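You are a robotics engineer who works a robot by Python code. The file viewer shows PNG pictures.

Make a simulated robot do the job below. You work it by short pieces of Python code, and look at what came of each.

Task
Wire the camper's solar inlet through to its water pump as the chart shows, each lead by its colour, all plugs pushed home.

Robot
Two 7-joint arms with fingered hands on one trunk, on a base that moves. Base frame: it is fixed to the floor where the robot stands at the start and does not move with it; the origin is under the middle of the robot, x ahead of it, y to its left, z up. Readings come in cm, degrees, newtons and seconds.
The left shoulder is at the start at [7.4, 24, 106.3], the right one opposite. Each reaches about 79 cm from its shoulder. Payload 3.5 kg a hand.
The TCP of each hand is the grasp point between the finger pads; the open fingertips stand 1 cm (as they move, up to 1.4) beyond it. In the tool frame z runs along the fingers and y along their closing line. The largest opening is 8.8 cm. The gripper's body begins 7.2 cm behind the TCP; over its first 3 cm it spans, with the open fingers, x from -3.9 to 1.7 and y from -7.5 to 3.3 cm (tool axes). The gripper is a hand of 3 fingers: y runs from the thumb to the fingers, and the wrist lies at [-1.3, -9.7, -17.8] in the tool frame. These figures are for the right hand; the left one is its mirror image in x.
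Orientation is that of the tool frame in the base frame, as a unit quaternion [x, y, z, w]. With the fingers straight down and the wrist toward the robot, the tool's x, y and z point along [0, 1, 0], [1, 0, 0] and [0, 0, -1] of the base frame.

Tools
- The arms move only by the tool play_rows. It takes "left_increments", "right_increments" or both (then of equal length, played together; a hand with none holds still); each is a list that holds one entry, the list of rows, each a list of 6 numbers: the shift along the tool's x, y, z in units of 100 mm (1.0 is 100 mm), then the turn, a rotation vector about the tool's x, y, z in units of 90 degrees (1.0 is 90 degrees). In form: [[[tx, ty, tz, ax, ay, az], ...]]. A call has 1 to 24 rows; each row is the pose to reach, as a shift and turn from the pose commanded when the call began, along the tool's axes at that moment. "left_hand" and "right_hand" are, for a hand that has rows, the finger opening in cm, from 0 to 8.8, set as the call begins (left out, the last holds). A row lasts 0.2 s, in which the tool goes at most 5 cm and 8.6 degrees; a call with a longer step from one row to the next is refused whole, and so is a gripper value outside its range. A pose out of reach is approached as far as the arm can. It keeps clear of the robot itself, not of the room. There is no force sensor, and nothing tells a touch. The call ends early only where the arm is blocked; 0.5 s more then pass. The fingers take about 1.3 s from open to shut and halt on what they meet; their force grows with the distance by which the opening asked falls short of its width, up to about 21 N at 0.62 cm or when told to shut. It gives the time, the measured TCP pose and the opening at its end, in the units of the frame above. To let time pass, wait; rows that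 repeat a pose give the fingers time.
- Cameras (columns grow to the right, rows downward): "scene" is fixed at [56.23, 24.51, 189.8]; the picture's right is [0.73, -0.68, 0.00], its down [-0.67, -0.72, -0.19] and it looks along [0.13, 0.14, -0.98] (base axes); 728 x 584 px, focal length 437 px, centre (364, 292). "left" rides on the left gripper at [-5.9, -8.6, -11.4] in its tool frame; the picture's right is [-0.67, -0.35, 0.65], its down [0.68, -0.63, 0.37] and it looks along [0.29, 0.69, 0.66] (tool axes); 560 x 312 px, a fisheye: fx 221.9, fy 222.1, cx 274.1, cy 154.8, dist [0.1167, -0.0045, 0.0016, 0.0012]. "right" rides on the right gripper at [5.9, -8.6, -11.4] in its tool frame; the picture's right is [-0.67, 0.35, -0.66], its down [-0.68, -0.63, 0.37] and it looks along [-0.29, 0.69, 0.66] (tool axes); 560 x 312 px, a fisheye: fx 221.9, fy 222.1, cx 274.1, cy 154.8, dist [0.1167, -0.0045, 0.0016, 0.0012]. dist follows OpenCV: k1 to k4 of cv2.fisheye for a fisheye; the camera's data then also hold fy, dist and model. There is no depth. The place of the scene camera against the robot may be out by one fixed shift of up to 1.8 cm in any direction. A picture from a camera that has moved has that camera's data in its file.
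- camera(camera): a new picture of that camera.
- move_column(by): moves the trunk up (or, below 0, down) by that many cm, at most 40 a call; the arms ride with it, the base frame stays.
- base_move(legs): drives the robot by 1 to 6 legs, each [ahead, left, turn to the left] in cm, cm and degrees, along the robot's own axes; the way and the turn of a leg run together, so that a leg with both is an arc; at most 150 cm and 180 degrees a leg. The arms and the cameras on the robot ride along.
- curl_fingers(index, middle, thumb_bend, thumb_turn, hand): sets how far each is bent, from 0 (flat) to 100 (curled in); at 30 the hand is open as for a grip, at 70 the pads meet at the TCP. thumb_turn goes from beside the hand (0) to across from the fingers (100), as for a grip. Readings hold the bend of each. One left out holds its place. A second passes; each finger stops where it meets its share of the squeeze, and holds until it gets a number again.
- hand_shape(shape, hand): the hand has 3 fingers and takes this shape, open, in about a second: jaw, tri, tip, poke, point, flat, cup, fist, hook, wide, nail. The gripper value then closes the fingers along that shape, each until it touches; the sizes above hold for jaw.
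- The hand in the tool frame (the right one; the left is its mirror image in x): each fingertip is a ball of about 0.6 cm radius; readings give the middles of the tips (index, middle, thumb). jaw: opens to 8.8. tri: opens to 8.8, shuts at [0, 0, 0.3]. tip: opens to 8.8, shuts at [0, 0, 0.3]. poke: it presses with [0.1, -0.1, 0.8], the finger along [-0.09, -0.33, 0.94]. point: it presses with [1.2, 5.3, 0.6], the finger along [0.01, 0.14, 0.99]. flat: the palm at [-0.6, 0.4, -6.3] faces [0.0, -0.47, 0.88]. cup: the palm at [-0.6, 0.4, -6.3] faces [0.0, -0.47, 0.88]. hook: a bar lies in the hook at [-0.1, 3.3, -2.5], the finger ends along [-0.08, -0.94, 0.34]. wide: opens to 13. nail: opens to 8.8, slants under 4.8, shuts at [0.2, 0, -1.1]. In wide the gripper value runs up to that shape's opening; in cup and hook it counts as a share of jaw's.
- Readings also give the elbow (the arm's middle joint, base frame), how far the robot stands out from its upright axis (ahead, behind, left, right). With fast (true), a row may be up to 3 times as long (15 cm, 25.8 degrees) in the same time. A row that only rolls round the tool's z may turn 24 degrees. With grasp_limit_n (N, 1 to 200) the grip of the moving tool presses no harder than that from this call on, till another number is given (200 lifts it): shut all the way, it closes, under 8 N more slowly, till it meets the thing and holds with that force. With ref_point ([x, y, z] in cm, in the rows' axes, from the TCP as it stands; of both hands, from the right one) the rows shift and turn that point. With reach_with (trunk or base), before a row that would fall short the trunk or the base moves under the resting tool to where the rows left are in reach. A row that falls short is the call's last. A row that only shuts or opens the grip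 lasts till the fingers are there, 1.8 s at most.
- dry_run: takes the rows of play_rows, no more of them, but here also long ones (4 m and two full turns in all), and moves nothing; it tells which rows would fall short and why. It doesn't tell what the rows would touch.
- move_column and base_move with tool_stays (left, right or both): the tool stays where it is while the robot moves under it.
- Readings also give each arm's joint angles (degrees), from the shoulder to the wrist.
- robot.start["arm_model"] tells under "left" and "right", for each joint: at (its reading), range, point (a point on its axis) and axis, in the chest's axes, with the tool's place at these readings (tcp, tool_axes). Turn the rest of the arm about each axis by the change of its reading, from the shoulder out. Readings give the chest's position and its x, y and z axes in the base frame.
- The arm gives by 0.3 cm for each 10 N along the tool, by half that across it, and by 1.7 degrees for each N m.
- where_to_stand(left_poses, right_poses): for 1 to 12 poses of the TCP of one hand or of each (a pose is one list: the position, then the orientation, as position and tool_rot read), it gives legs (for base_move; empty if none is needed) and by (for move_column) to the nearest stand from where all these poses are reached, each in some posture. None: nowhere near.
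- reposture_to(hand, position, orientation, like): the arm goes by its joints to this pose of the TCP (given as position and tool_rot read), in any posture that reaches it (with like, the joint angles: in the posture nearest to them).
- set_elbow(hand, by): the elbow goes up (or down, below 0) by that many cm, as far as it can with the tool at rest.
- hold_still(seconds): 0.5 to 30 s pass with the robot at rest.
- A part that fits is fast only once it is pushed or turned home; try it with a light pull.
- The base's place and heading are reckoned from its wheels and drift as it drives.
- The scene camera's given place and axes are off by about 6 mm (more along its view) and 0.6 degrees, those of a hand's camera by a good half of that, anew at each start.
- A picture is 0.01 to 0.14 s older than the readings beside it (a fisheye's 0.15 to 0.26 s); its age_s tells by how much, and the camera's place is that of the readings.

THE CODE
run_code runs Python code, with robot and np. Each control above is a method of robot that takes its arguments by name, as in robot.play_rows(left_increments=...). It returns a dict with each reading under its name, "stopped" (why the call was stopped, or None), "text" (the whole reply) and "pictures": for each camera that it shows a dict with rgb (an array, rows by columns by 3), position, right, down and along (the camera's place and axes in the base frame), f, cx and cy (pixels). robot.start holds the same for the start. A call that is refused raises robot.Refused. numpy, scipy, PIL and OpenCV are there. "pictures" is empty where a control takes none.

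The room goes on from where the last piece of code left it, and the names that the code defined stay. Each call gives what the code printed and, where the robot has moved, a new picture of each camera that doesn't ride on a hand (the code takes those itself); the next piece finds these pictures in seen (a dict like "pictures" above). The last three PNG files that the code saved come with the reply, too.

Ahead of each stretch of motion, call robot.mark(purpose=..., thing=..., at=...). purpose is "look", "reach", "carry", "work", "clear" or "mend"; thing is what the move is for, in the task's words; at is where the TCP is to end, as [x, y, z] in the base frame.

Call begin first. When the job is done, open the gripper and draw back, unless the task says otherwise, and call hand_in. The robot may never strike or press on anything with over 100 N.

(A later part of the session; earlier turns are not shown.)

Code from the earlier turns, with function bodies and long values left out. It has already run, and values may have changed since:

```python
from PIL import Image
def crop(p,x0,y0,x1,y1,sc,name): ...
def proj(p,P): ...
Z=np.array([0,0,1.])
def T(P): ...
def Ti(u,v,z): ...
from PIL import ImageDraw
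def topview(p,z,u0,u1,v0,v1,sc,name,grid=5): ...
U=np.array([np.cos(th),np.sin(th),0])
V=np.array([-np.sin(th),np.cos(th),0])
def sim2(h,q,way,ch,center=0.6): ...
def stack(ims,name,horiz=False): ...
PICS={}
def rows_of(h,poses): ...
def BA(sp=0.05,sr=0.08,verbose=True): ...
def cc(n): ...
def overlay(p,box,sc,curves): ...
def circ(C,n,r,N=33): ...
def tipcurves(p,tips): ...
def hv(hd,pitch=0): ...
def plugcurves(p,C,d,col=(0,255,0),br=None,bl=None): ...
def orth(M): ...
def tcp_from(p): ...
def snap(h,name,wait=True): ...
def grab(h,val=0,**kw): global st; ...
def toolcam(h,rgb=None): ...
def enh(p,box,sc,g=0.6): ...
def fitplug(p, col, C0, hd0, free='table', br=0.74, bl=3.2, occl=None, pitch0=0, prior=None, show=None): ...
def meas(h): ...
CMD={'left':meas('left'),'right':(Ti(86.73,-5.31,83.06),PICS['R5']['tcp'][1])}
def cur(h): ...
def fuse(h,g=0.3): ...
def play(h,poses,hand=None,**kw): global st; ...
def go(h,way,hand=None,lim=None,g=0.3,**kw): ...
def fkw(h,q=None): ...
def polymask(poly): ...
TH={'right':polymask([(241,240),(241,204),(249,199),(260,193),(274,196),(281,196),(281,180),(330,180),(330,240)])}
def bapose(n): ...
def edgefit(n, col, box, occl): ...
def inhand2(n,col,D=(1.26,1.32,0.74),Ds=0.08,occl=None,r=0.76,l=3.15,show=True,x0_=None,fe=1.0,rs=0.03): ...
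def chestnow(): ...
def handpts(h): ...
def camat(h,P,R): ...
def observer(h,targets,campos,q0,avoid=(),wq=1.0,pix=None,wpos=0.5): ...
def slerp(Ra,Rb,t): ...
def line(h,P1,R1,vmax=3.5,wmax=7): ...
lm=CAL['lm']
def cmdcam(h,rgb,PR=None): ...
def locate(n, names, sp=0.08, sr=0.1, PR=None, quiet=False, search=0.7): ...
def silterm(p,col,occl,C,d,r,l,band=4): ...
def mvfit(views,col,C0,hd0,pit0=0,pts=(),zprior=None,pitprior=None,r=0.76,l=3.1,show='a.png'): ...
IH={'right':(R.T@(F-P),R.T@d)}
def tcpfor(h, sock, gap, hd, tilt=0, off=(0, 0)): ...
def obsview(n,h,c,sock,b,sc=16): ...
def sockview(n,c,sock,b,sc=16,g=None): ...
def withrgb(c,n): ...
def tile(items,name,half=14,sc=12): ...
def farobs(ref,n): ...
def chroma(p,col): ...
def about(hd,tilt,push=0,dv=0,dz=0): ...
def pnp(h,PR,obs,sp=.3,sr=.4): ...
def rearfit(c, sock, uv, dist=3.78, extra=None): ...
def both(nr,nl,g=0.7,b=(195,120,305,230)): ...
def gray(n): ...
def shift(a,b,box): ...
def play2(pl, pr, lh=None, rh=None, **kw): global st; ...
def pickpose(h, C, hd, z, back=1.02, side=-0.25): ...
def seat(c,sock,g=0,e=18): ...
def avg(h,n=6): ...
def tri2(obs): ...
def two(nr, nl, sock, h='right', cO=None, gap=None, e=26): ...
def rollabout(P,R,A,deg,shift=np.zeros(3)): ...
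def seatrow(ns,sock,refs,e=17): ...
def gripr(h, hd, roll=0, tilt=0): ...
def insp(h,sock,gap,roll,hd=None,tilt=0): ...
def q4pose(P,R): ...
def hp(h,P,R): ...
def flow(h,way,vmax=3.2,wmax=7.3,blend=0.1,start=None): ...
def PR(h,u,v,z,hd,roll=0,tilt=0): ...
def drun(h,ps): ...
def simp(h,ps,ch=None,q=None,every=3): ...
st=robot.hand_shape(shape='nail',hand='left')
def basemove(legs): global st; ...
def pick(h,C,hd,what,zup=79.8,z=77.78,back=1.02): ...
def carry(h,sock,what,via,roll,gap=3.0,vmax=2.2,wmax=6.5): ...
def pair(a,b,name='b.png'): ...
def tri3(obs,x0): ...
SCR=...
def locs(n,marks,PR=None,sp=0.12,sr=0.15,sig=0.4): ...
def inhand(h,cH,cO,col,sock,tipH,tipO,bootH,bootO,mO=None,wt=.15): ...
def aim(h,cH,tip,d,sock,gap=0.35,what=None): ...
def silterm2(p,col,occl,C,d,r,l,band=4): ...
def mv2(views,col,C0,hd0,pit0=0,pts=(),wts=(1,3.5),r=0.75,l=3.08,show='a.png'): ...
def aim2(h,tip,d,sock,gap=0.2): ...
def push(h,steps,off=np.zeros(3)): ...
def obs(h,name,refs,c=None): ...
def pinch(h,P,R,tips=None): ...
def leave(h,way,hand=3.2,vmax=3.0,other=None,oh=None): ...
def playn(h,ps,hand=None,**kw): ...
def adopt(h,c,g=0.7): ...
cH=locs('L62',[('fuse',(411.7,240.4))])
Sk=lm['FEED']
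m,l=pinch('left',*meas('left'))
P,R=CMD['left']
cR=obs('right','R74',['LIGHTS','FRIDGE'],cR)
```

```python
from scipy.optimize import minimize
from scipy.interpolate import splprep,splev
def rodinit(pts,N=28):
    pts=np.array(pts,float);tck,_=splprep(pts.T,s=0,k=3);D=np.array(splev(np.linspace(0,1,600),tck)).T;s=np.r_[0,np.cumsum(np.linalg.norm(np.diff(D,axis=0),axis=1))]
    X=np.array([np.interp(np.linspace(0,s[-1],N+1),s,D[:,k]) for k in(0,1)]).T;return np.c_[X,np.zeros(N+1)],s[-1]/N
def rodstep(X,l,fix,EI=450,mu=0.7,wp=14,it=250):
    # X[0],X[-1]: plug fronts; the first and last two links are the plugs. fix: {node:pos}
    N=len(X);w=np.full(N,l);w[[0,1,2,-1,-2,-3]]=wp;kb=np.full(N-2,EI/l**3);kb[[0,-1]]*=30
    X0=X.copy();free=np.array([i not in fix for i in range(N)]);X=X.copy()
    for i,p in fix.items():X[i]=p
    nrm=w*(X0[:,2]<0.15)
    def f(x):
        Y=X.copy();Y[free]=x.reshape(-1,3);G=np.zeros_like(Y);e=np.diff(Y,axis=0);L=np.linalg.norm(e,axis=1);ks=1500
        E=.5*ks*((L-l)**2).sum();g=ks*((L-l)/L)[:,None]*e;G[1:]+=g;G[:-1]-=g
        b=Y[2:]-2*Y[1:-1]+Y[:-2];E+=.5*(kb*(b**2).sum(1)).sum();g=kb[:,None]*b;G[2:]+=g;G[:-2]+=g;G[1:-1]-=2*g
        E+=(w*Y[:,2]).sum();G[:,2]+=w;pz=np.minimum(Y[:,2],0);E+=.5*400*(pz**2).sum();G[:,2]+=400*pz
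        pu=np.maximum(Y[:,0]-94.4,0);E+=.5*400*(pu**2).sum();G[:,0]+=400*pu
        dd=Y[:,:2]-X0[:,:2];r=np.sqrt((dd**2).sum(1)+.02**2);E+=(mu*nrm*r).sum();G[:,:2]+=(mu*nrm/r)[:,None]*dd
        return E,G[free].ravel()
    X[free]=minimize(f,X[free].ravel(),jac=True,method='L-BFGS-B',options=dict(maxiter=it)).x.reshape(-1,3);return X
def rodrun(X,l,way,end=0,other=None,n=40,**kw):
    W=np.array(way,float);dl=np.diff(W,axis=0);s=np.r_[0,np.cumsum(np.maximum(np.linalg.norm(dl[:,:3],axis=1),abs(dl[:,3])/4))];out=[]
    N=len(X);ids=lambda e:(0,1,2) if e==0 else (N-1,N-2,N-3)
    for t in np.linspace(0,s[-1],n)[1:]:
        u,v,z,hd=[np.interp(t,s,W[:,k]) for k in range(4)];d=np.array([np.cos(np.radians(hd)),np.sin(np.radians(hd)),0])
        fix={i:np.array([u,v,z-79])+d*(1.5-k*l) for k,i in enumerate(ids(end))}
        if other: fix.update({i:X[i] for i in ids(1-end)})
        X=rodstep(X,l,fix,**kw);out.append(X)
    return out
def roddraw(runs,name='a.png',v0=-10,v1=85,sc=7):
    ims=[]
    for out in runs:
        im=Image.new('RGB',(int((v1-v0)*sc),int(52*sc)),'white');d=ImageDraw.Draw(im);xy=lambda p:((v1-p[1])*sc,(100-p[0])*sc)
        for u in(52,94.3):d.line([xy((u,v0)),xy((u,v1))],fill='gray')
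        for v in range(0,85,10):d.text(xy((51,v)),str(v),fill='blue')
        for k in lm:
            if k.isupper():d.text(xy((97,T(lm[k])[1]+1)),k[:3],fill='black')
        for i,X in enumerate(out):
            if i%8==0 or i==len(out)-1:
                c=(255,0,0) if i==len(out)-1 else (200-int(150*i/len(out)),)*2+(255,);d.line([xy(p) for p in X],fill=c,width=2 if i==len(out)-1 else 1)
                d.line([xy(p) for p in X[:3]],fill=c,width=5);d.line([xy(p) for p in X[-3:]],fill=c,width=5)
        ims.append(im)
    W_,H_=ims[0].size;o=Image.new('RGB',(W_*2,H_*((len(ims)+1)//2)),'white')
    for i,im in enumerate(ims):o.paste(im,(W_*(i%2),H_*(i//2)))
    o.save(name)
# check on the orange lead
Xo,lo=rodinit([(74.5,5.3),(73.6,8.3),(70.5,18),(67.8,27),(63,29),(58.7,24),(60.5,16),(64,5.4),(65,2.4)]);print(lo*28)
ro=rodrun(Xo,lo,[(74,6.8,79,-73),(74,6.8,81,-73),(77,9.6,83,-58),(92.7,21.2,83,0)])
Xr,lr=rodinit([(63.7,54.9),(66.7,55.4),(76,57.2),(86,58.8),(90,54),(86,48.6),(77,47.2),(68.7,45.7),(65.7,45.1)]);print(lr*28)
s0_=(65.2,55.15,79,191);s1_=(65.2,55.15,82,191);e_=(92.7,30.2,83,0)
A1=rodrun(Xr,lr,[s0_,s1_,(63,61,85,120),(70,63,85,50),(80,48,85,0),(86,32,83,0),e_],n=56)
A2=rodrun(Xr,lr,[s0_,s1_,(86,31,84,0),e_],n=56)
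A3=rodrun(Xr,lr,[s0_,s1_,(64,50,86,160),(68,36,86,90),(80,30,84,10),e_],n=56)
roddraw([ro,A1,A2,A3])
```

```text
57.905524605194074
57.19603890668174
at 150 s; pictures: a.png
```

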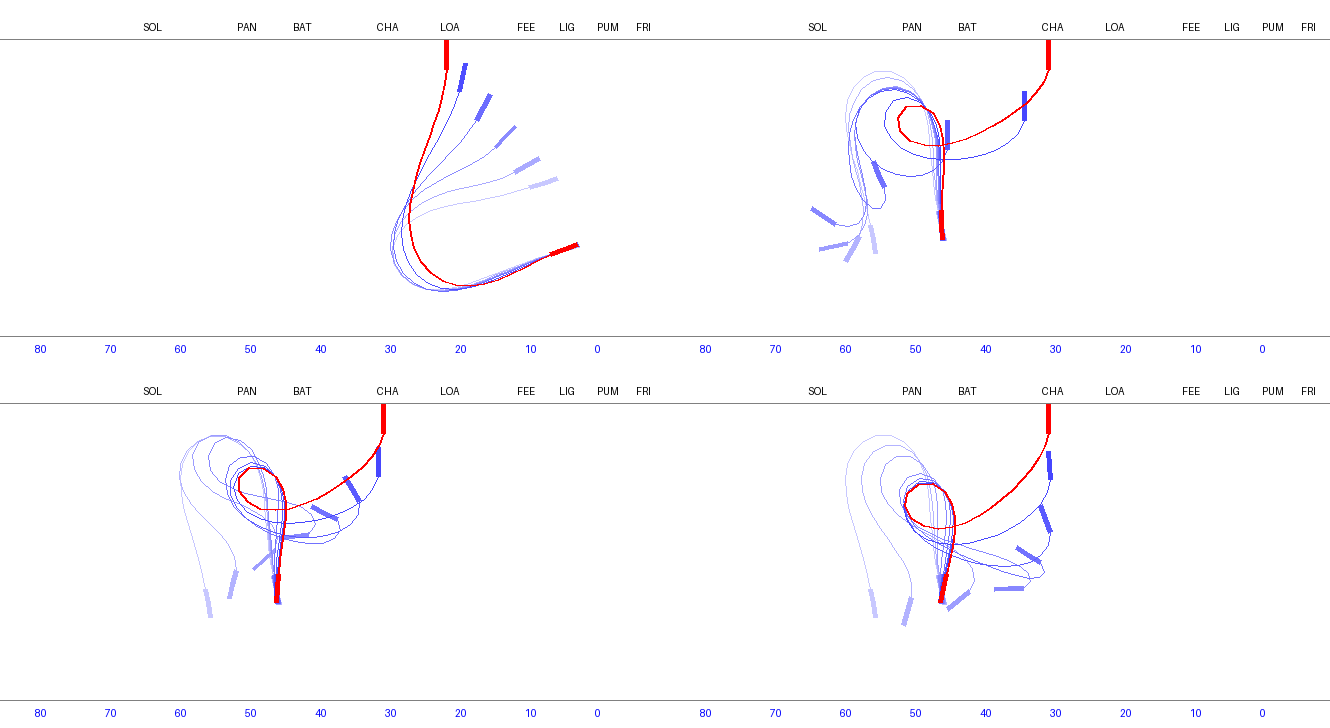

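```python
ch=chestnow();q=np.array([130,44,-100,78,-117,120,-72.])
way=[(88,30,82,0),(80,32,84,-30),(70,36,84,-90),(67.5,42,83,-140),(68.3,45.6,82,-169),(68.3,45.6,77.8,-169)]
print('right turn');q1=sim2('left',q,way,ch)
way=[(88,42,82,0),(80,48,84,30),(68,60,84,90),(65,57,83,150),(66.3,55.4,82,191),(66.3,55.4,77.8,191)]
print('left turn');q2=sim2('left',q,way,ch)
```

```text
right turn
   (88, 30, 82, 0) [ 139.   54. -116.  105. -135.  110.  -43.] err 0.0 [ 66.15  42.45 110.3 ]
   (80, 32, 84, -30) [ 141.   79. -112.  136. -148.  102.  -56.] err 0.0 marg 8 elbow [ 58.75  53.13 110.12]
   (70, 36, 84, -90) [ 147.  127. -121.  144. -111.   55. -138.] err 1.1 marg 0 elbow [38.08 62.58 99.77]
   (67.5, 42, 83, -140) [  98.  122.  -78.  143.  -91.   45. -172.] err 10.9 marg 0 elbow [ 39.82  61.5  105.65]
   (68.3, 45.6, 82, -169) [  -6.  138.   -4.   96. -153.  -91.  -64.] err 15.0 marg 0 elbow [ 50.69  54.24 112.75]
   (68.3, 45.6, 77.8, -169) [ -16.  138.    1.   95. -154.  -85.  -71.] err 0.0 marg 9 elbow [ 52.61  54.18 111.25]
left turn
   (88, 42, 82, 0) [ 136.   73. -118.  110. -143.  105.  -52.] err 0.0 [ 61.22  51.63 108.73]
   (80, 48, 84, 30) [ 142.   80. -122.  114. -143.  128.  -45.] err 0.0 marg 21 elbow [ 58.03  53.97 109.74]
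   (68, 60, 84, 90) [ 147.   97. -135.  102. -142.  154.  -36.] err 0.1 marg 10 elbow [ 51.18  59.   107.5 ]
   (65, 57, 83, 150) [ 123.  103. -111.   88. -106.  147.   16.] err 0.1 marg 9 elbow [ 49.18  60.79 104.29]
   (66.3, 55.4, 82, 191) [ 98. 111. -90.  87. -71. 116.  63.] err 0.0 marg 21 elbow [ 45.28  61.82 103.65]
   (66.3, 55.4, 77.8, 191) [ 90. 108. -89.  87. -66. 108.  63.] err 0.0 marg 37 elbow [ 46.23  61.88 102.83]
at 150 s; pictures: none, as the robot has not moved
```

```python
a0=(67.2,45.4,79,191);a1=(67.2,45.4,82,191);eC=(92.7,30.2,83,0);eB=(92.7,42.1,83,0)
B1=rodrun(Xr,lr,[a0,a1,(86,31,84,0),eC],end=1,n=56)
B2=rodrun(Xr,lr,[a0,a1,(72,45,87,140),(80,42,87,70),(86,33,85,10),(88,30.2,83,0),eC],end=1,n=56)
def second(out,tg,end=0):
    X=out[-1];a,b=(X[0],X[2]) if end==0 else (X[-1],X[-3]);d=(a-b)/np.linalg.norm(a-b);C=a-1.5*d;hd=np.degrees(np.arctan2(d[1],d[0]))%360;print(C.round(1),round(hd))
    return rodrun(X,lr,[(C[0],C[1],79,hd),(C[0],C[1],82,hd),(C[0]+1,C[1]+2,85,hd-70),(78,50,85,40),(86,tg[1],83.5,0),tg],end=end,other=True,n=56)
roddraw([B1,second(B1,eB),B2,second(B2,eB)])
```

```text
[65.2 55.1 -0. ] 199
[65.2 55.1 -0. ] 199
at 150 s; pictures: a.png
```

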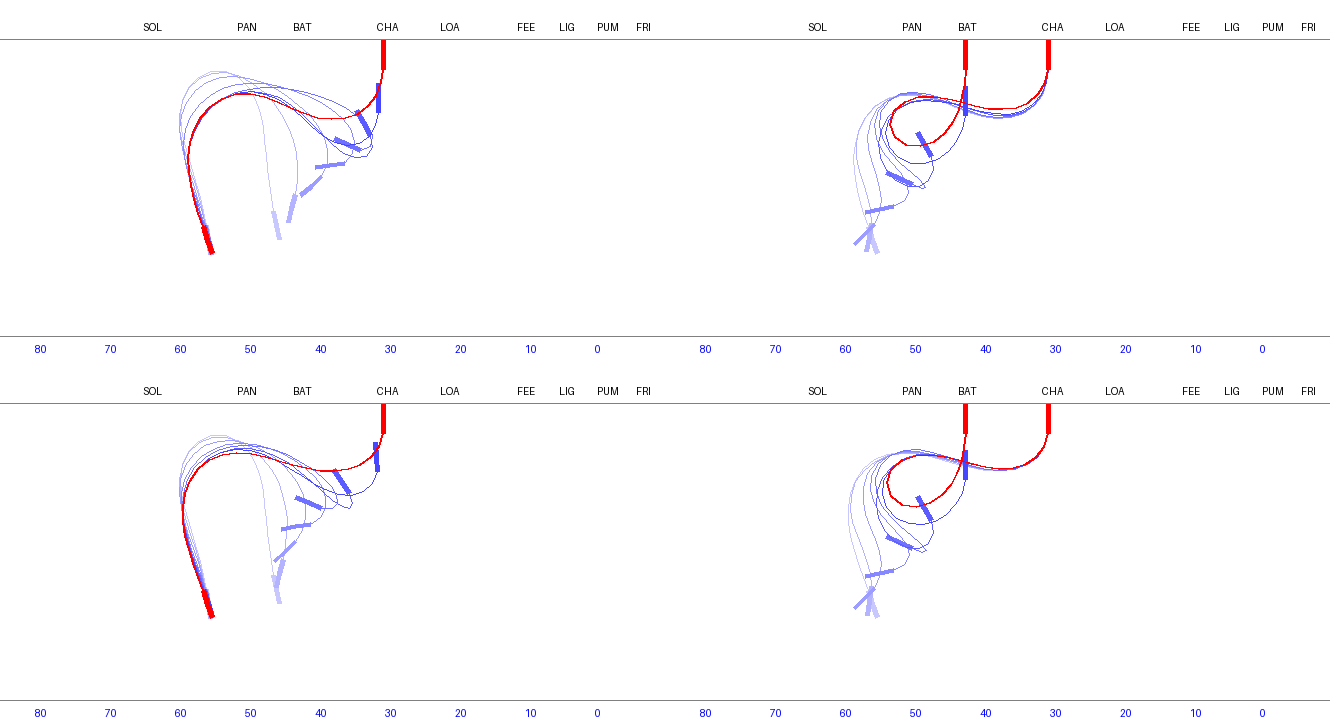

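```python
B3=rodrun(Xr,lr,[a0,a1,(60,36,84,140),(64,28,84,70),(76,29,84,10),(88,30.2,83,0),eC],end=1,n=60)
B4=rodrun(Xr,lr,[a0,a1,(63,36,84,130),(72,31,84,50),(88,30.2,83,0),eC],end=1,n=60)
def second(out,tg,via,end=0):
    X=out[-1];a,b=(X[0],X[2]) if end==0 else (X[-1],X[-3]);d=(a-b)/np.linalg.norm(a-b);C=a-1.5*d;hd=np.degrees(np.arctan2(d[1],d[0]))%360;print(C.round(1),round(hd))
    return rodrun(X,lr,[(C[0],C[1],79,hd),(C[0],C[1],82,hd)]+via+[(87,tg[1],83.5,0),tg],end=end,other=True,n=60)
via=[(66,63,85,120),(77,64,85,30),(85,52,85,0)]
roddraw([B3,second(B3,eB,via),B4,second(B4,eB,via)])
```

```text
[65.1 55.4 -0. ] 189
[65.1 55.2 -0. ] 200
at 150 s; pictures: a.png
```

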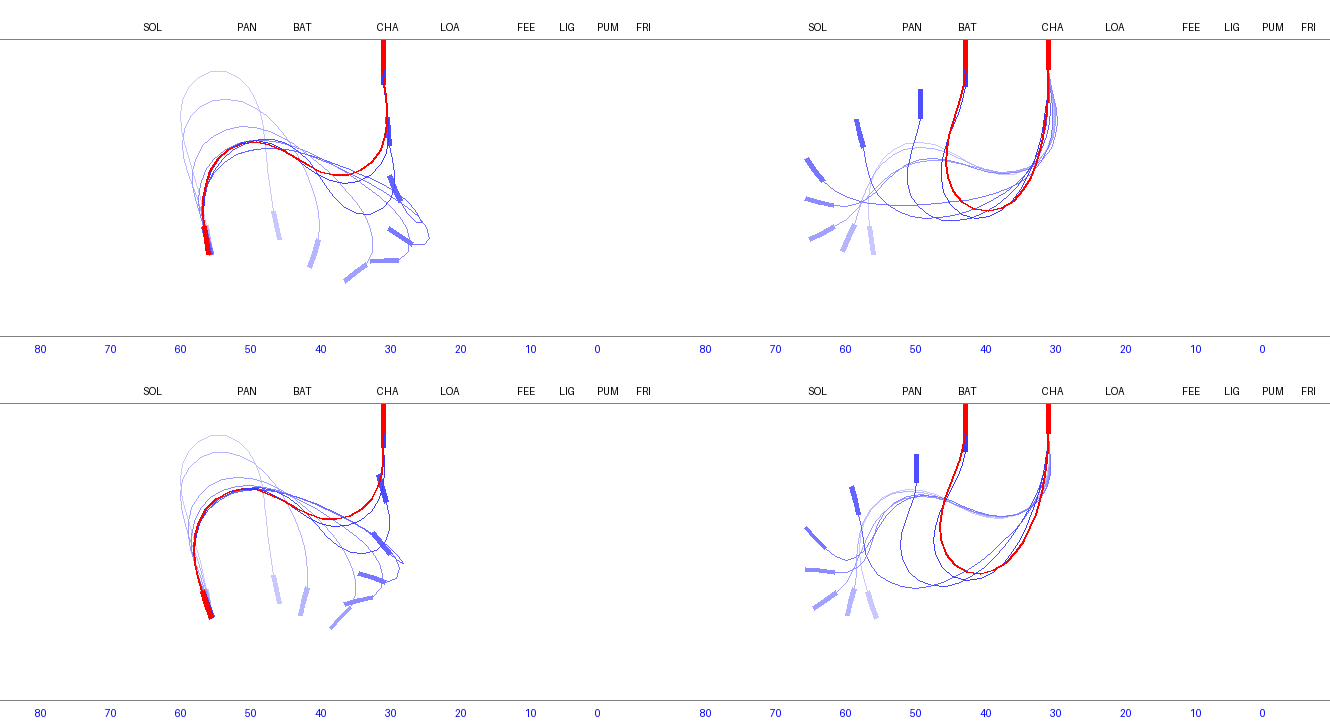

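```python
CMD['left']=(CMD['left'][0]+Ti(-0.12,0.2,-0.04),CMD['left'][1])
wr=pickpose('left',(67.2,45.4),191,82.0,back=1.15)
pl=leave('left',[PR('left',79,22,88,55,25),PR('left',71,36,87,125,20),PR('left',wr[0],wr[1],wr[2],191)],vmax=3.2)
drun('left',pl);qq=simp('left',pl,every=4)
viaR=[PR('left',66,41,83.5,165,8),PR('left',64,35,84,125,20),PR('left',72,31,84,55,22),PR('left',81,30,83,12,16)]
pc=flow('left',viaR+[insp('left','CHARGE',3,15)],start=PR('left',wr[0],wr[1],79.7,191),vmax=2.2,wmax=6.5)
simp('left',pc,q=qq,every=4)
av=[]
for P_,R_ in [insp('left','CHARGE',-1.9,15)]+pc[::4]: av+=[(p,7.5) for p in hp('left',P_,R_)]
res=[]
for cp_ in [(76,4,95),(78,8,96),(80,2,97)]:
    print(cp_);res.append(observer('right',[lm['CHARGE'],lm['CHARGE']-8*U,lm['PANEL'],lm['PANEL']-8*U],Ti(*cp_),st['right_joint angles'],av,wq=1.0,zmin=86.5))
```

```text
left 32 left hand would fall short: row 23, 24 (row 23: joint 7 at its end (1 is at the shoulder); short by 0.5 cm and 73.0 degrees; another posture of the arm reaches the last pose; with reach_with the robot looks for a place from which the rows are in reach)
   0 [91.7  9.7 81.9] [ 129.   25.  -96.   51. -110.  116.  -73.] e 0.0 minz 79.7 maxu(z<93) 93.4 elbow [ 70.  29. 104.]
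   4 [88.2 10.8 86.1] [ 135.   32.  -97.   65. -105.  117.  -64.] e 0.0 minz 83.9 maxu(z<93) 89.8 elbow [ 69.  32. 108.]
   8 [82.5 17.8 87.3] [ 134.   50.  -93.   89. -102.  118.  -28.] e 0.0 minz 85.0 maxu(z<93) 84.5 elbow [ 67.  41. 109.]
   12 [77.7 24.2 87.8] [132.  64. -89. 104. -98. 118.   2.] e 0.0 minz 85.6 maxu(z<93) 80.8 elbow [ 64.  47. 109.]
   16 [74.5 29.8 87.4] [127.  76. -86. 112. -93. 115.  28.] e 0.0 minz 85.3 maxu(z<93) 77.9 elbow [ 61.  53. 107.]
   20 [71.3 35.4 87. ] [122.  90. -82. 118. -90. 112.  50.] e 0.0 minz 85.0 maxu(z<93) 74.5 elbow [ 56.  58. 106.]
   24 [70.  39.4 85.2] [111. 102. -78. 118. -80.  99.  67.] e 0.0 minz 83.5 maxu(z<93) 72.1 elbow [ 50.  61. 105.]
   28 [69.  43.3 83.1] [102. 114. -79. 118. -67.  82.  81.] e 0.0 minz 81.9 maxu(z<93) 73.0 elbow [ 43.  62. 105.]
   31 [68.4 45.4 82. ] [ 97. 121. -81. 118. -59.  73.  87.] e 0.0 minz 81.0 maxu(z<93) 72.8 elbow [ 40.  62. 105.]
   0 [68.2 45.  80. ] [ 95. 119. -82. 119. -59.  70.  85.] e 0.0 minz 79.0 maxu(z<93) 72.5 elbow [ 41.  62. 105.]
   4 [66.2 41.2 82.9] [ 96. 114. -71. 125. -70.  87.  78.] e 0.0 minz 81.5 maxu(z<93) 71.4 elbow [ 44.  62. 105.]
   8 [64.9 37.5 83.8] [ 95. 104. -59. 131. -81.  99.  70.] e 0.0 minz 82.0 maxu(z<93) 67.5 elbow [ 48.  61. 104.]
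   12 [65.1 34.7 84. ] [ 94.  93. -53. 133. -92. 112.  56.] e 0.0 minz 82.0 maxu(z<93) 68.5 elbow [ 54.  60. 102.]
   16 [67.8 33.1 84. ] [109.  87. -68. 129. -98. 117.  31.] e 0.0 minz 81.9 maxu(z<93) 71.5 elbow [ 57.  57. 103.]
   20 [70.7 31.7 84. ] [ 123.   81.  -85.  124. -100.  117.    5.] e 0.0 minz 81.9 maxu(z<93) 74.0 elbow [ 59.  55. 106.]
   24 [74.8 30.7 83.7] [ 130.   75.  -95.  117. -106.  119.  -23.] e 0.0 minz 81.6 maxu(z<93) 77.3 elbow [ 61.  52. 108.]
   28 [80.2 30.2 83. ] [ 133.   67. -101.  105. -113.  118.  -51.] e 0.0 minz 81.2 maxu(z<93) 81.5 elbow [ 64.  49. 109.]
   32 [87.2 29.9 82. ] [ 131.   58. -105.   88. -116.  115.  -70.] e 0.0 minz 80.1 maxu(z<93) 89.0 elbow [ 66.  45. 108.]
   33 [88.1 29.9 81.8] [ 131.   57. -105.   86. -117.  114.  -72.] e 0.0 minz 80.0 maxu(z<93) 89.8 elbow [ 67.  44. 107.]
(76, 4, 95)
cost 0.5
q [ 103.   63.  -69.  110. -127.   29. -136.] tcp [86.85 11.67 88.95] cam [75.32  4.06 95.52] uv [[209.0, 142.0], [159.0, 129.0], [175.0, 92.0], [140.0, 79.0]] minz 86.5 maxu 90.4 elbow [ 66.55 -30.52  97.42] wrist [78.61 -4.45 98.11] 
  axes [[-0.75, 0.61, 0.26], [0.64, 0.57, 0.52], [0.17, 0.55, -0.82]]
(78, 8, 96)
cost 0.6
q [  93.   54.  -63.  108. -120.   30.  -96.] tcp [83.71 16.77 86.91] cam [77.77  7.07 97.14] uv [[248.0, 135.0], [208.0, 172.0], [183.0, 127.0], [152.0, 150.0]] minz 86.5 maxu 89.5 elbow [ 67.77 -28.2   92.02] wrist [78.77 -1.71 93.68] 
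  axes [[-0.12, 0.43, 0.89], [0.96, 0.27, 0.0], [-0.24, 0.86, -0.45]]
(80, 2, 97)
cost 2.7
q [  90.   59.  -52.  107. -108.   29. -147.] tcp [86.05 12.12 91.32] cam [76.16  2.51 97.94] uv [[220.0, 180.0], [171.0, 183.0], [179.0, 141.0], [144.0, 139.0]] minz 89.0 maxu 91.2 elbow [ 66.21 -30.79  92.28] wrist [79.99 -6.17 97.68] 
  axes [[-0.69, 0.48, 0.54], [0.72, 0.47, 0.51], [-0.0, 0.74, -0.67]]
at 150 s; pictures: scene
```

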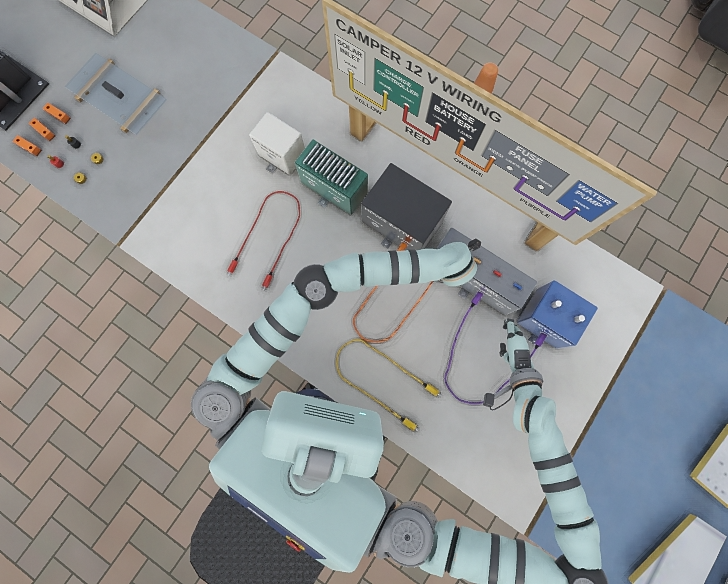

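```python
def drun(h,ps):
    idx=np.unique(np.linspace(0,len(ps)-1,min(24,len(ps))).round().astype(int));rows=np.array(rows_of(h,[ps[i] for i in idx])[0])
    for i in range(1,len(rows)):
        r=rows[i,3:];n=np.linalg.norm(r)
        if n>1e-6:
            alt=r-4*r/n
            if np.linalg.norm(alt-rows[i-1,3:])<np.linalg.norm(r-rows[i-1,3:]):rows[i,3:]=alt
    print(h,len(ps),robot.dry_run(**{h+'_increments':[rows.tolist()]})['text'].split('\n')[0])
drun('left',pl);drun('left',pl+[PR('left',wr[0],wr[1],77.8,191)]+pc[:20])
CMD['right']=meas('right')
qo,Po,Ro=res[0]
pr=flow('right',[(Po,Ro)],vmax=2.0);pr=[CMD['right']]*12+pr
drun('right',pr);simp('right',pr,every=5)
n=max(len(pl),len(pr));dm=[]
for i in range(n):
    a=np.array(hp('left',*pl[min(i,len(pl)-1)]));b=np.array(hp('right',*pr[min(i,len(pr)-1)]));dm.append(np.linalg.norm(a[:,None]-b[None],axis=2).min())
print(np.round(dm))
```

```text
left 32 every row is in reach
left 53 every row is in reach
right 25 every row is in reach
   0 [87.2 -9.9 88.9] [ 117.   97.  -92.  121. -121.   22. -140.] e 0.0 minz 86.5 maxu(z<93) 90.0 elbow [ 53. -40. 104.]
   5 [87.2 -9.9 88.9] [ 121.   97.  -97.  121. -122.   21. -138.] e 0.0 minz 86.5 maxu(z<93) 90.0 elbow [ 53. -40. 105.]
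   10 [87.2 -9.9 88.9] [ 122.   97.  -97.  121. -122.   21. -138.] e 0.0 minz 86.5 maxu(z<93) 90.0 elbow [ 53. -40. 105.]
   15 [87.1 -3.8 88.9] [ 118.   89.  -91.  120. -127.   22. -130.] e 0.0 minz 86.5 maxu(z<93) 89.7 elbow [ 57. -38. 104.]
   20 [87.   5.6 88.9] [ 112.   75.  -82.  116. -130.   23. -126.] e 0.0 minz 86.5 maxu(z<93) 89.3 elbow [ 63. -34. 102.]
   24 [86.8 11.7 89. ] [ 111.   65.  -79.  110. -130.   23. -125.] e 0.0 minz 86.5 maxu(z<93) 89.1 elbow [ 66. -30. 101.]
[15. 15. 15. 15. 16. 18. 20. 21. 23. 25. 27. 28. 29. 29. 29. 30. 30. 30. 29. 29. 28. 28. 27. 27. 27. 28. 28. 29. 30. 31. 33. 33.]
at 150 s; pictures: scene
```

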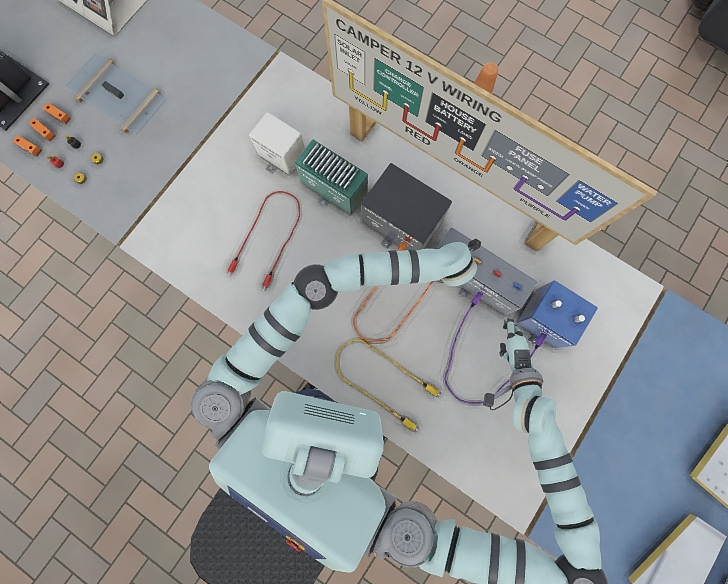

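```python
robot.mark(purpose='reach',thing='right-hand plug of the red lead',at=list(map(float,Ti(*wr[:3]))))
play2(pl,pr,lh=2.9);fuse('left',0.7);fuse('right',0.7)
snap('left','L66');snap('right','R75');pair('L66','R75')
```

```text
left t 159.9 stopped None [  68.38   45.37   82.   -169.     -0.  ] open 2.96 q [76.1, 122.5, -62.8, 119.4, -51.7, 68.8, 84.4] elbow [ 39.82  61.21 107.39]
right t 159.9 stopped None [ 86.85  11.67  88.95 140.99  14.91] open 3.23 q [109.5, 65.0, -77.9, 111.1, -131.3, 23.8, -124.7] elbow [ 65.99 -30.03 100.82]
   meas-cmd [-0.34 -0.09  0.02] rot [-0.13 -0.13  0.26]
   meas-cmd [-0.21  0.1   0.08] rot [-0.21 -0.16 -0.12]
at 160 s; pictures: scene, b.png
```

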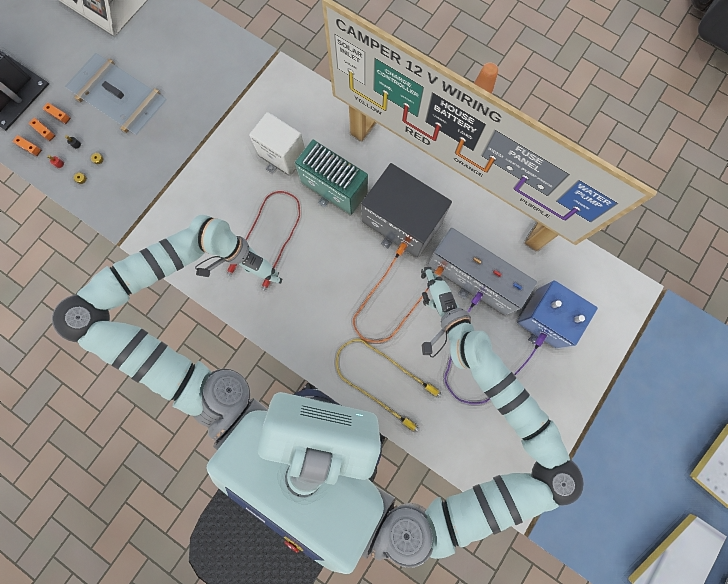

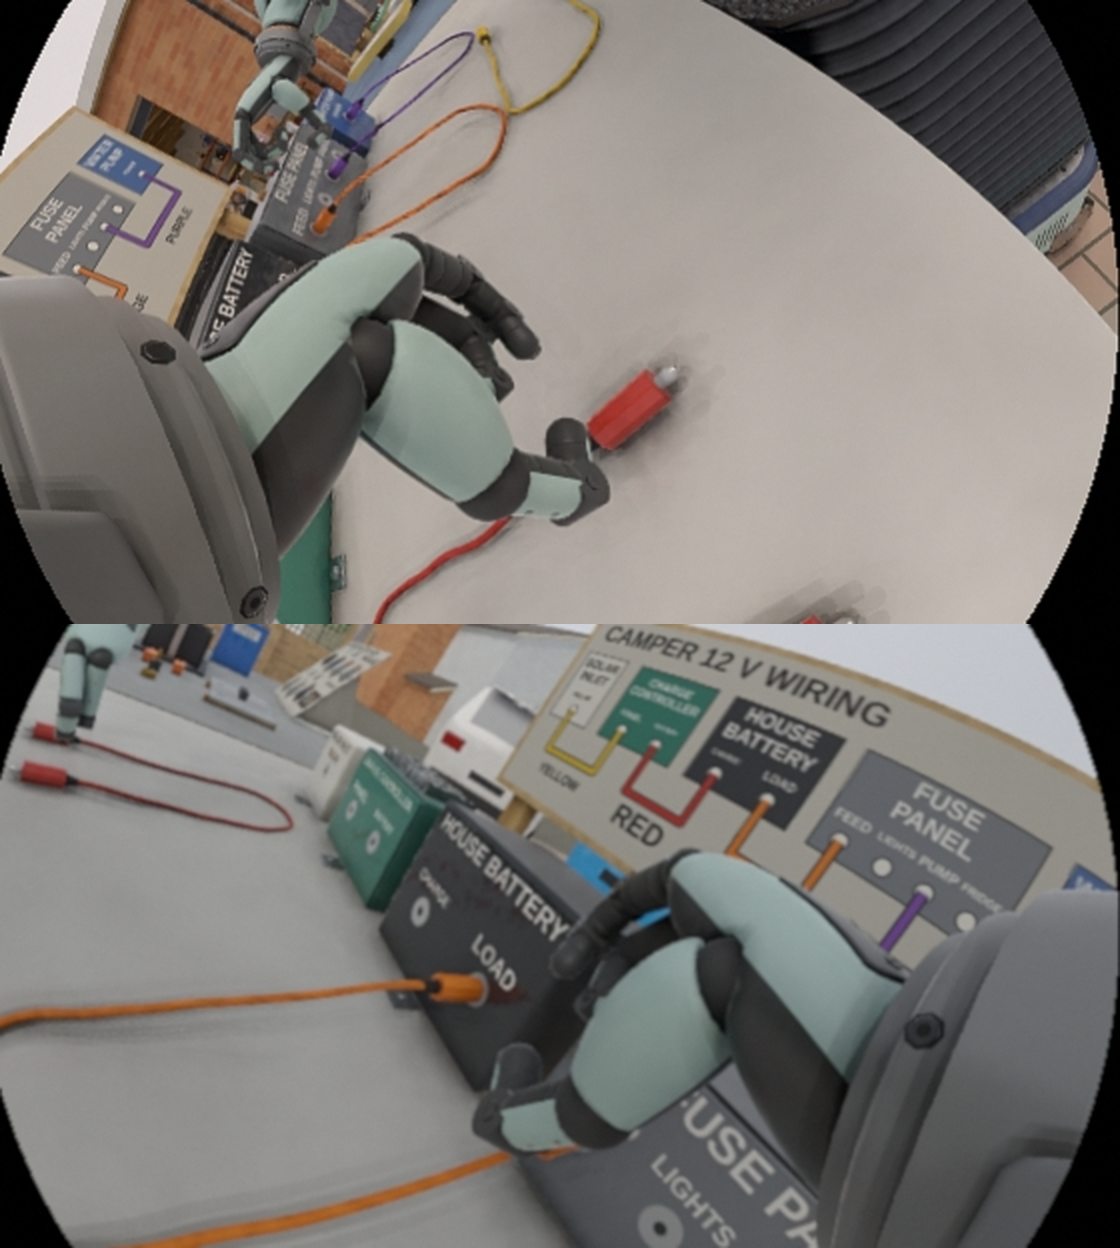

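```python
PICS['R75']['rgb']=avg('right',4).astype(np.uint8)
cR=locate('R75',['PANEL','BATTERY','CHARGE','LIGHTS'],PR=CMD['right'],sp=.15,sr=.25)
cL=cmdcam('left',PICS['L66']['rgb'])
stack([seat(cR,'LOAD'),seat(cL,'FEED',e=14)],'a.png',True)
r=fitplug(cL,'red',Ti(67.3,45.4,79),191,br=.76,bl=3.1,show='c.png');print(r)
print(fitplug(cR,'red',Ti(67.3,45.4,79),191,br=.76,bl=3.1))
print(fitplug(cH,'red',Ti(67.3,45.4,79),191,br=.76,bl=3.1))
```

```text
R75 shift [-0.01  0.18 -0.02] rot [ 0.02  0.01 -0.15] res [ 0.01  0.03 -0.01  0.04  0.02 -0.08 -0.02  0.01]
(array([67.4 , 45.65, 79.  ]), np.float64(192.01664305531557), np.float64(0.7823265335310365), np.float64(3.0372962372680146))
(array([67.4, 44.8, 79. ]), np.float64(192.18426765795), np.float64(0.7480943236243885), np.float64(3.2261953137391117))
(array([67.75, 44.61, 79.  ]), np.float64(190.50746245575627), np.float64(0.7623760389588896), np.float64(2.977539619729516))
at 160 s; pictures: a.png, c.png
```

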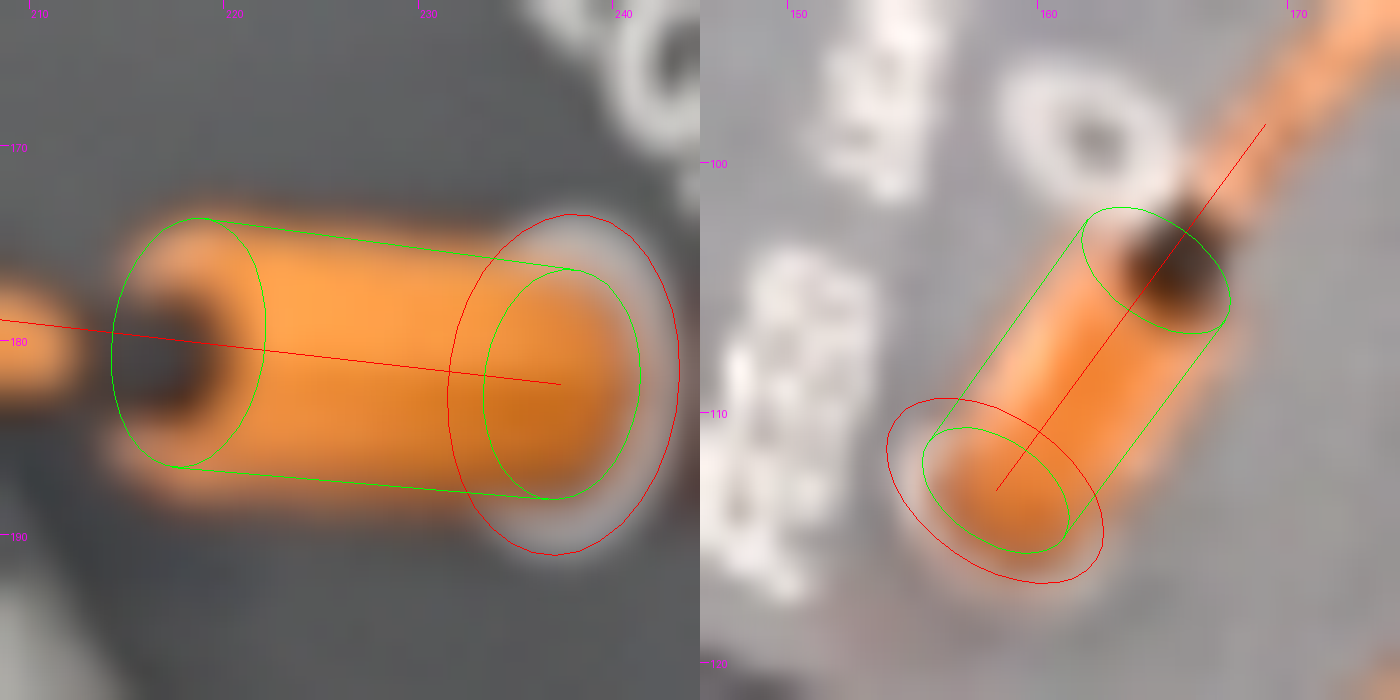

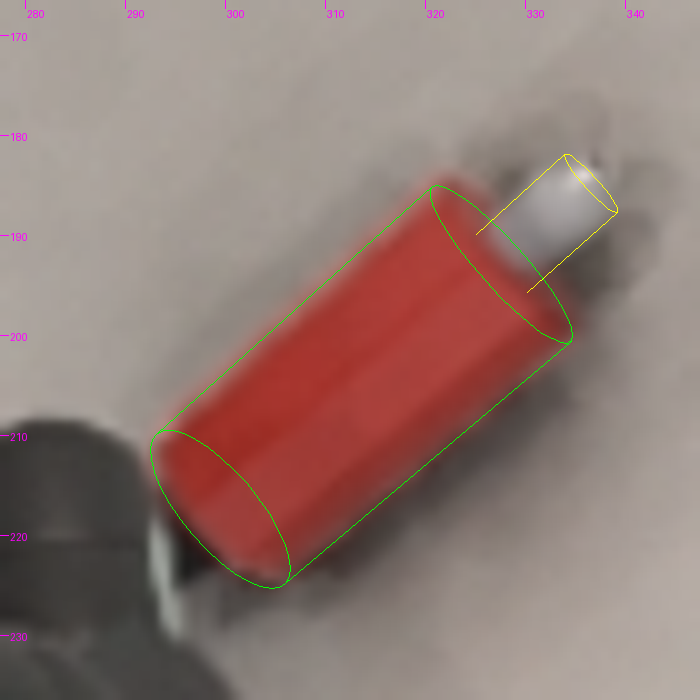

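```python
pick('left',(67.38,45.6),192,'right-hand plug of the red lead',z=77.76,back=1.15)
snap('left','L67')
crop(PICS['L67'],220,110,380,250,5,'a.png')
```

```text
meas-cmd [ 0.02 -0.12 -0.04] rot [-0.25  0.04 -0.3 ]
left t 163.1 stopped None [  68.56   45.59   77.76 -168.     -0.  ] open 0.92 q [72.4, 119.0, -66.1, 118.9, -51.4, 61.6, 83.6] elbow [ 41.49  61.54 106.44]
[[-0.38, 0.9, -1.1], [0.64, -0.33, -4.51], [-0.23, -1.38, -1.19]]
at 163 s; pictures: scene, a.png
```

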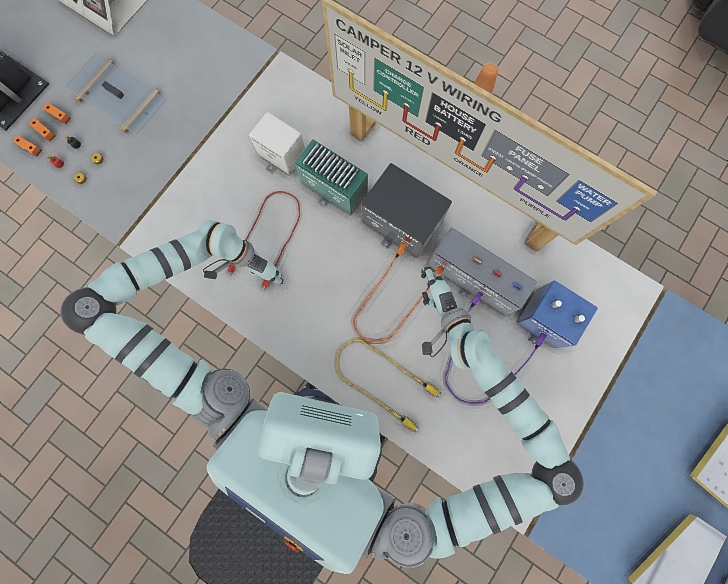

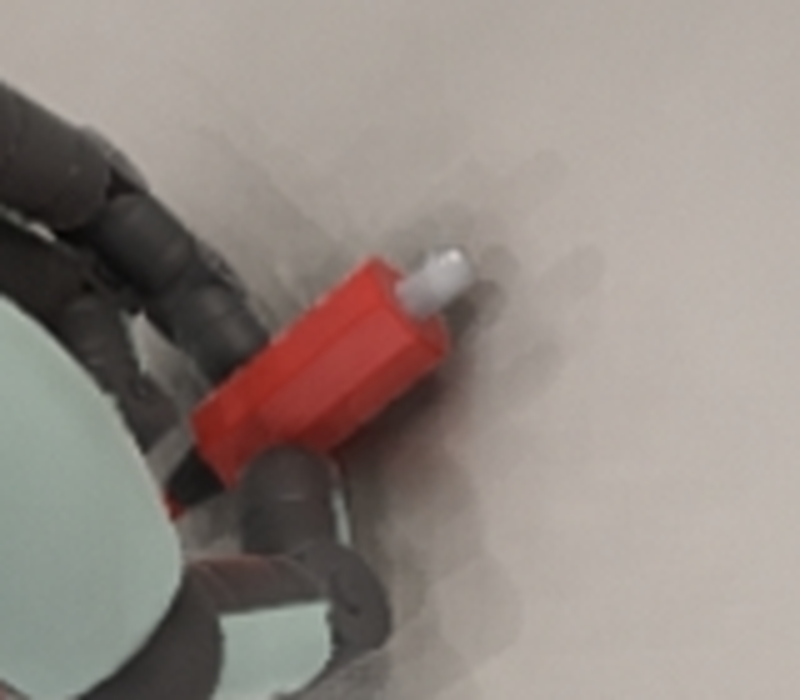

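```python
IH['left']=(np.array([-2.6,-0.38,-1.15]),np.array([-1,-0.07,0.02]))
carry('left','CHARGE','red plug to CHARGE of the house battery',viaR,15,vmax=2.4,wmax=7)
snap('left','L68');cR=obs('right','R76',['PANEL','BATTERY','CHARGE','LIGHTS'][2:],cR);pair('L68','R76')
```

```text
left t 172.1 stopped None [87.81 30.04 81.86  4.17  0.07] open 0.76 q [124.3, 57.5, -94.8, 86.5, -126.8, 123.4, -76.6] elbow [ 66.48  45.6  105.56]
   meas-cmd [-0.03  0.08  0.06] rot [ 0.29 -0.01  0.17]
[[-0.36, 0.86, -1.1], [0.71, -0.23, -4.93], [-0.26, -1.26, -1.26]]
R76 shift [ 0.02 -0.1   0.08] rot [ 0.06 -0.01 -0.05] res [ 0.02 -0.02  0.    0.02]
at 172 s; pictures: scene, b.png
```

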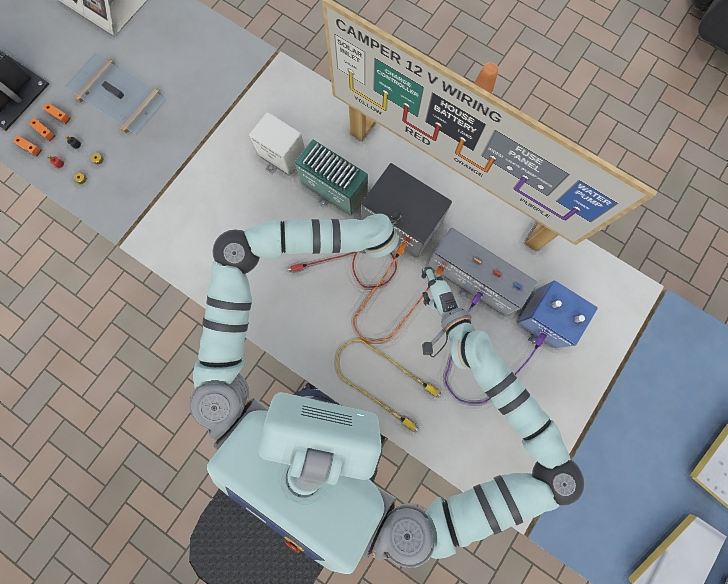

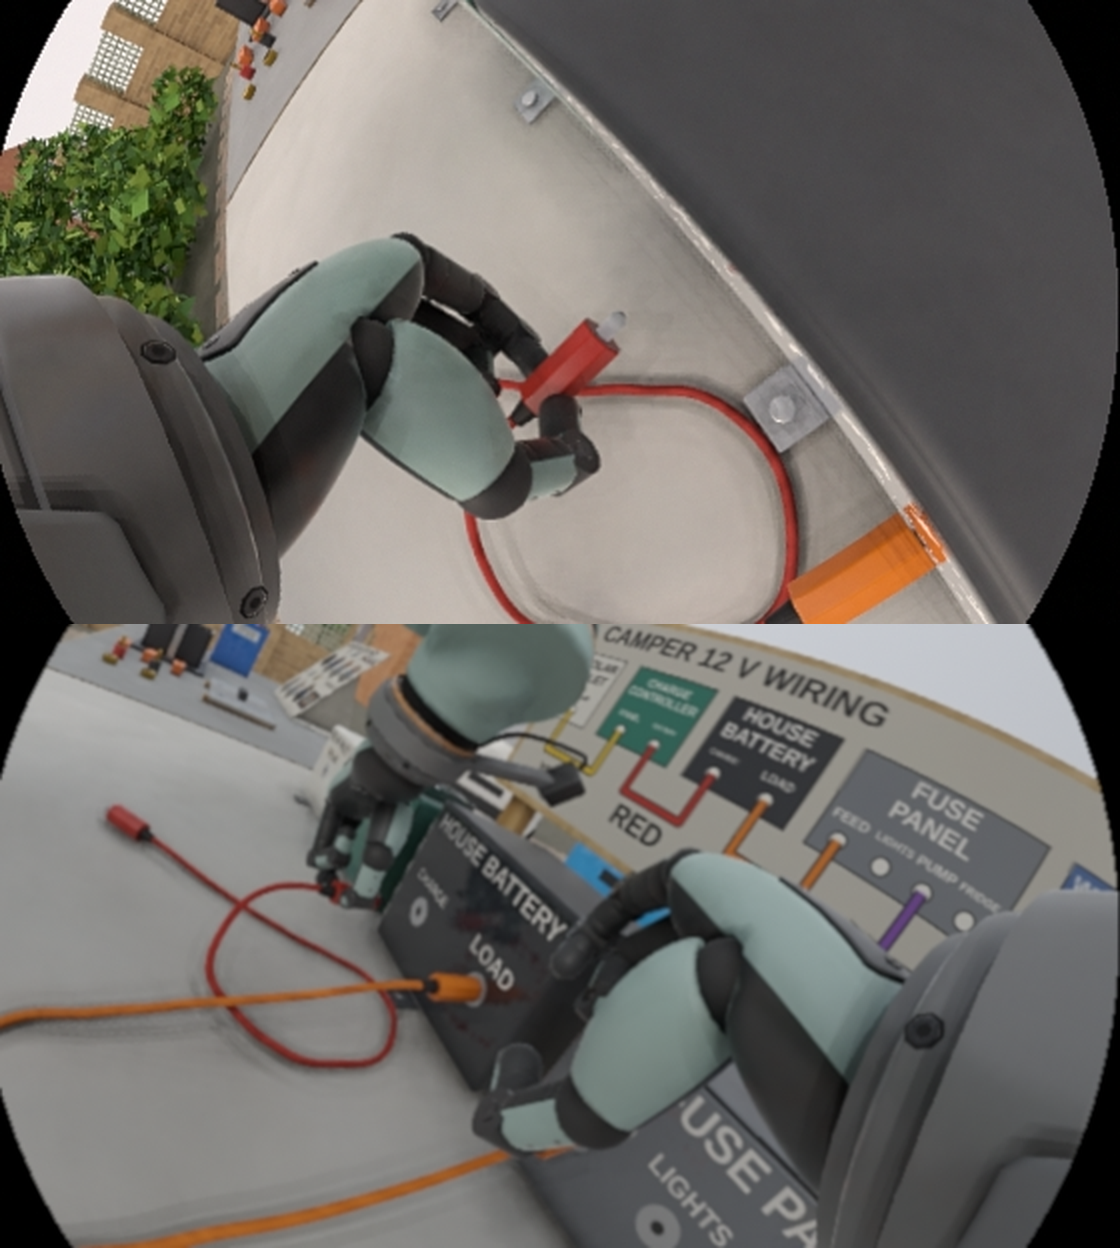

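```python
cH=cmdcam('left',PICS['L68']['rgb'],meas('left'));P,R=CMD['left']
Ft,dt=IH['left'];C=P+R@(Ft-1.53*dt);d=R@dt
b=(152,112,216,156);im1=overlay(enh(cR,b,1,.7),b,12,plugcurves(cR,C,d,br=.75,bl=3.06))
b=(245,148,325,222);im2=overlay(enh(cH,b,1,.9),b,7.5,plugcurves(cH,C,d,br=.75,bl=3.06))
stack([im1,im2],'a.png',True)
print(proj(cH,np.array([SCR['bat'],SCR['ctl']])))
tile([('L68',(391,204)),('L68',(266,50))],'b.png')
```

```text
[[391.99 205.71]
 [265.02  50.01]]
at 172 s; pictures: a.png, b.png
```

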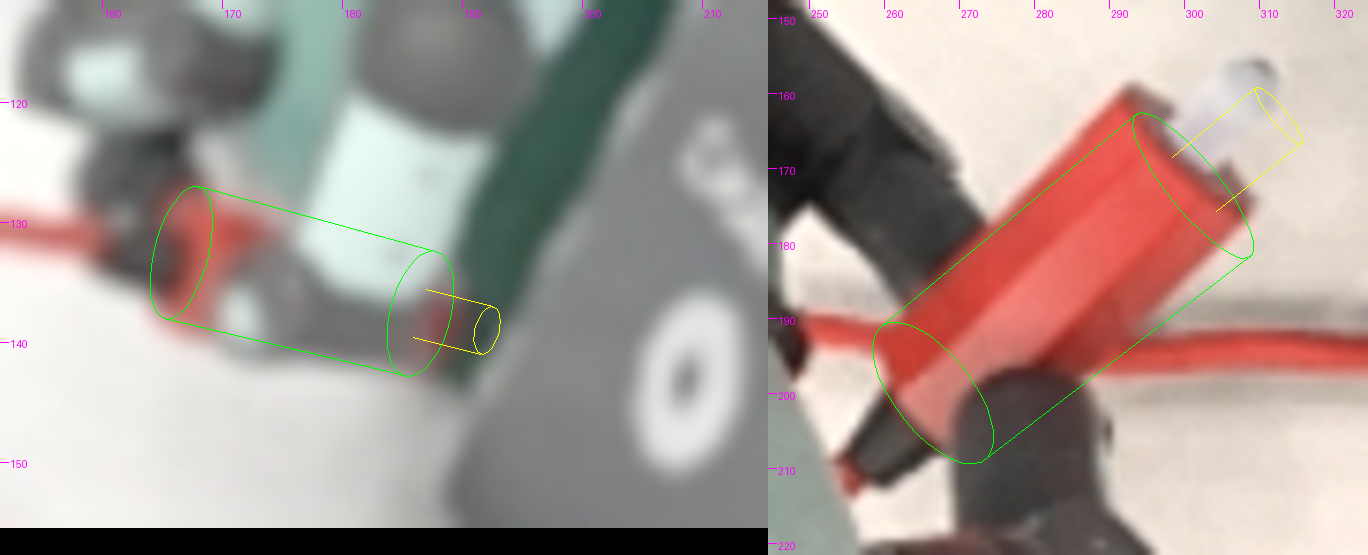

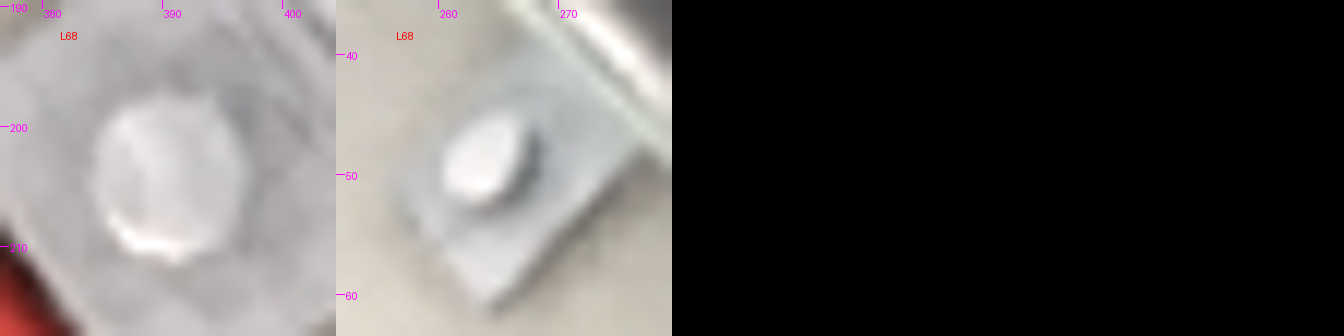

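```python
cH=locs('L68',[('bat',(390.7,204.1)),('ctl',(264.0,48.6))]);Sk=lm['CHARGE']
c2=dict(cR);c2['rgb']=avg('right',8).astype(np.uint8)
b=(170,122,202,150);g=c2['rgb'].astype(float);c3=dict(c2);c3['rgb']=np.clip(np.stack([(g[...,0]-g[...,1])*8+60]*3,-1),0,255).astype(np.uint8)
stack([overlay(enh(c2,b,1,.8),b,22,[]),overlay(c3,b,22,[])],'b.png',True)
mH=TH['left']|polymask([(240,186),(260,187),(259,195),(240,195)])|polymask([(288,194),(292,190),(335,190),(335,200),(286,200)])
mO=polymask([(170,135),(174,131.5),(177,128),(180,118),(195,122),(189,134),(186.5,136),(186.5,143),(180,143),(171,142)])
F,d=mv2([(cH,mH),(c2,mO)],'red',C,2,3,wts=(1,2),pts=[(cH,0.9,(310.6,156.5),.4),(cH,-4.1,(256.3,210),.6),(cR,-4.1,(160.2,132.2),.25)])
Pc,Rc=cH['tcp'];print('tip-socket',T(F+d*.9-Sk),'in hand',Rc.T@(F-Pc),Rc.T@d)
m,l=pinch('left',Pc,Rc);print('pinch',T(m-Sk),T(l),'axis at pinch',T(F+d*((m-F)@d)-Sk),'line.d',(l@d/np.linalg.norm(l)).round(3))
```

```text
L68 true-CMD [-0.04 -0.05 -0.03] rot [-0.02  0.    0.08] res [ 0.13 -0.01 -0.13  0.2 ]
C [88.9  30.15 83.  ] hd,pitch [ 7.11 -3.33] dil [-0.08 -0.19]
tip-socket [-2.99  0.3  -0.21] in hand [-2.67 -0.13 -1.08] [-1.    0.06  0.04]
pinch [-6.23 -0.04 -0.05] [-0.05  2.01 -0.7 ] axis at pinch [-6.22 -0.11 -0.02] line.d 0.112
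at 172 s; pictures: b.png, a.png
```

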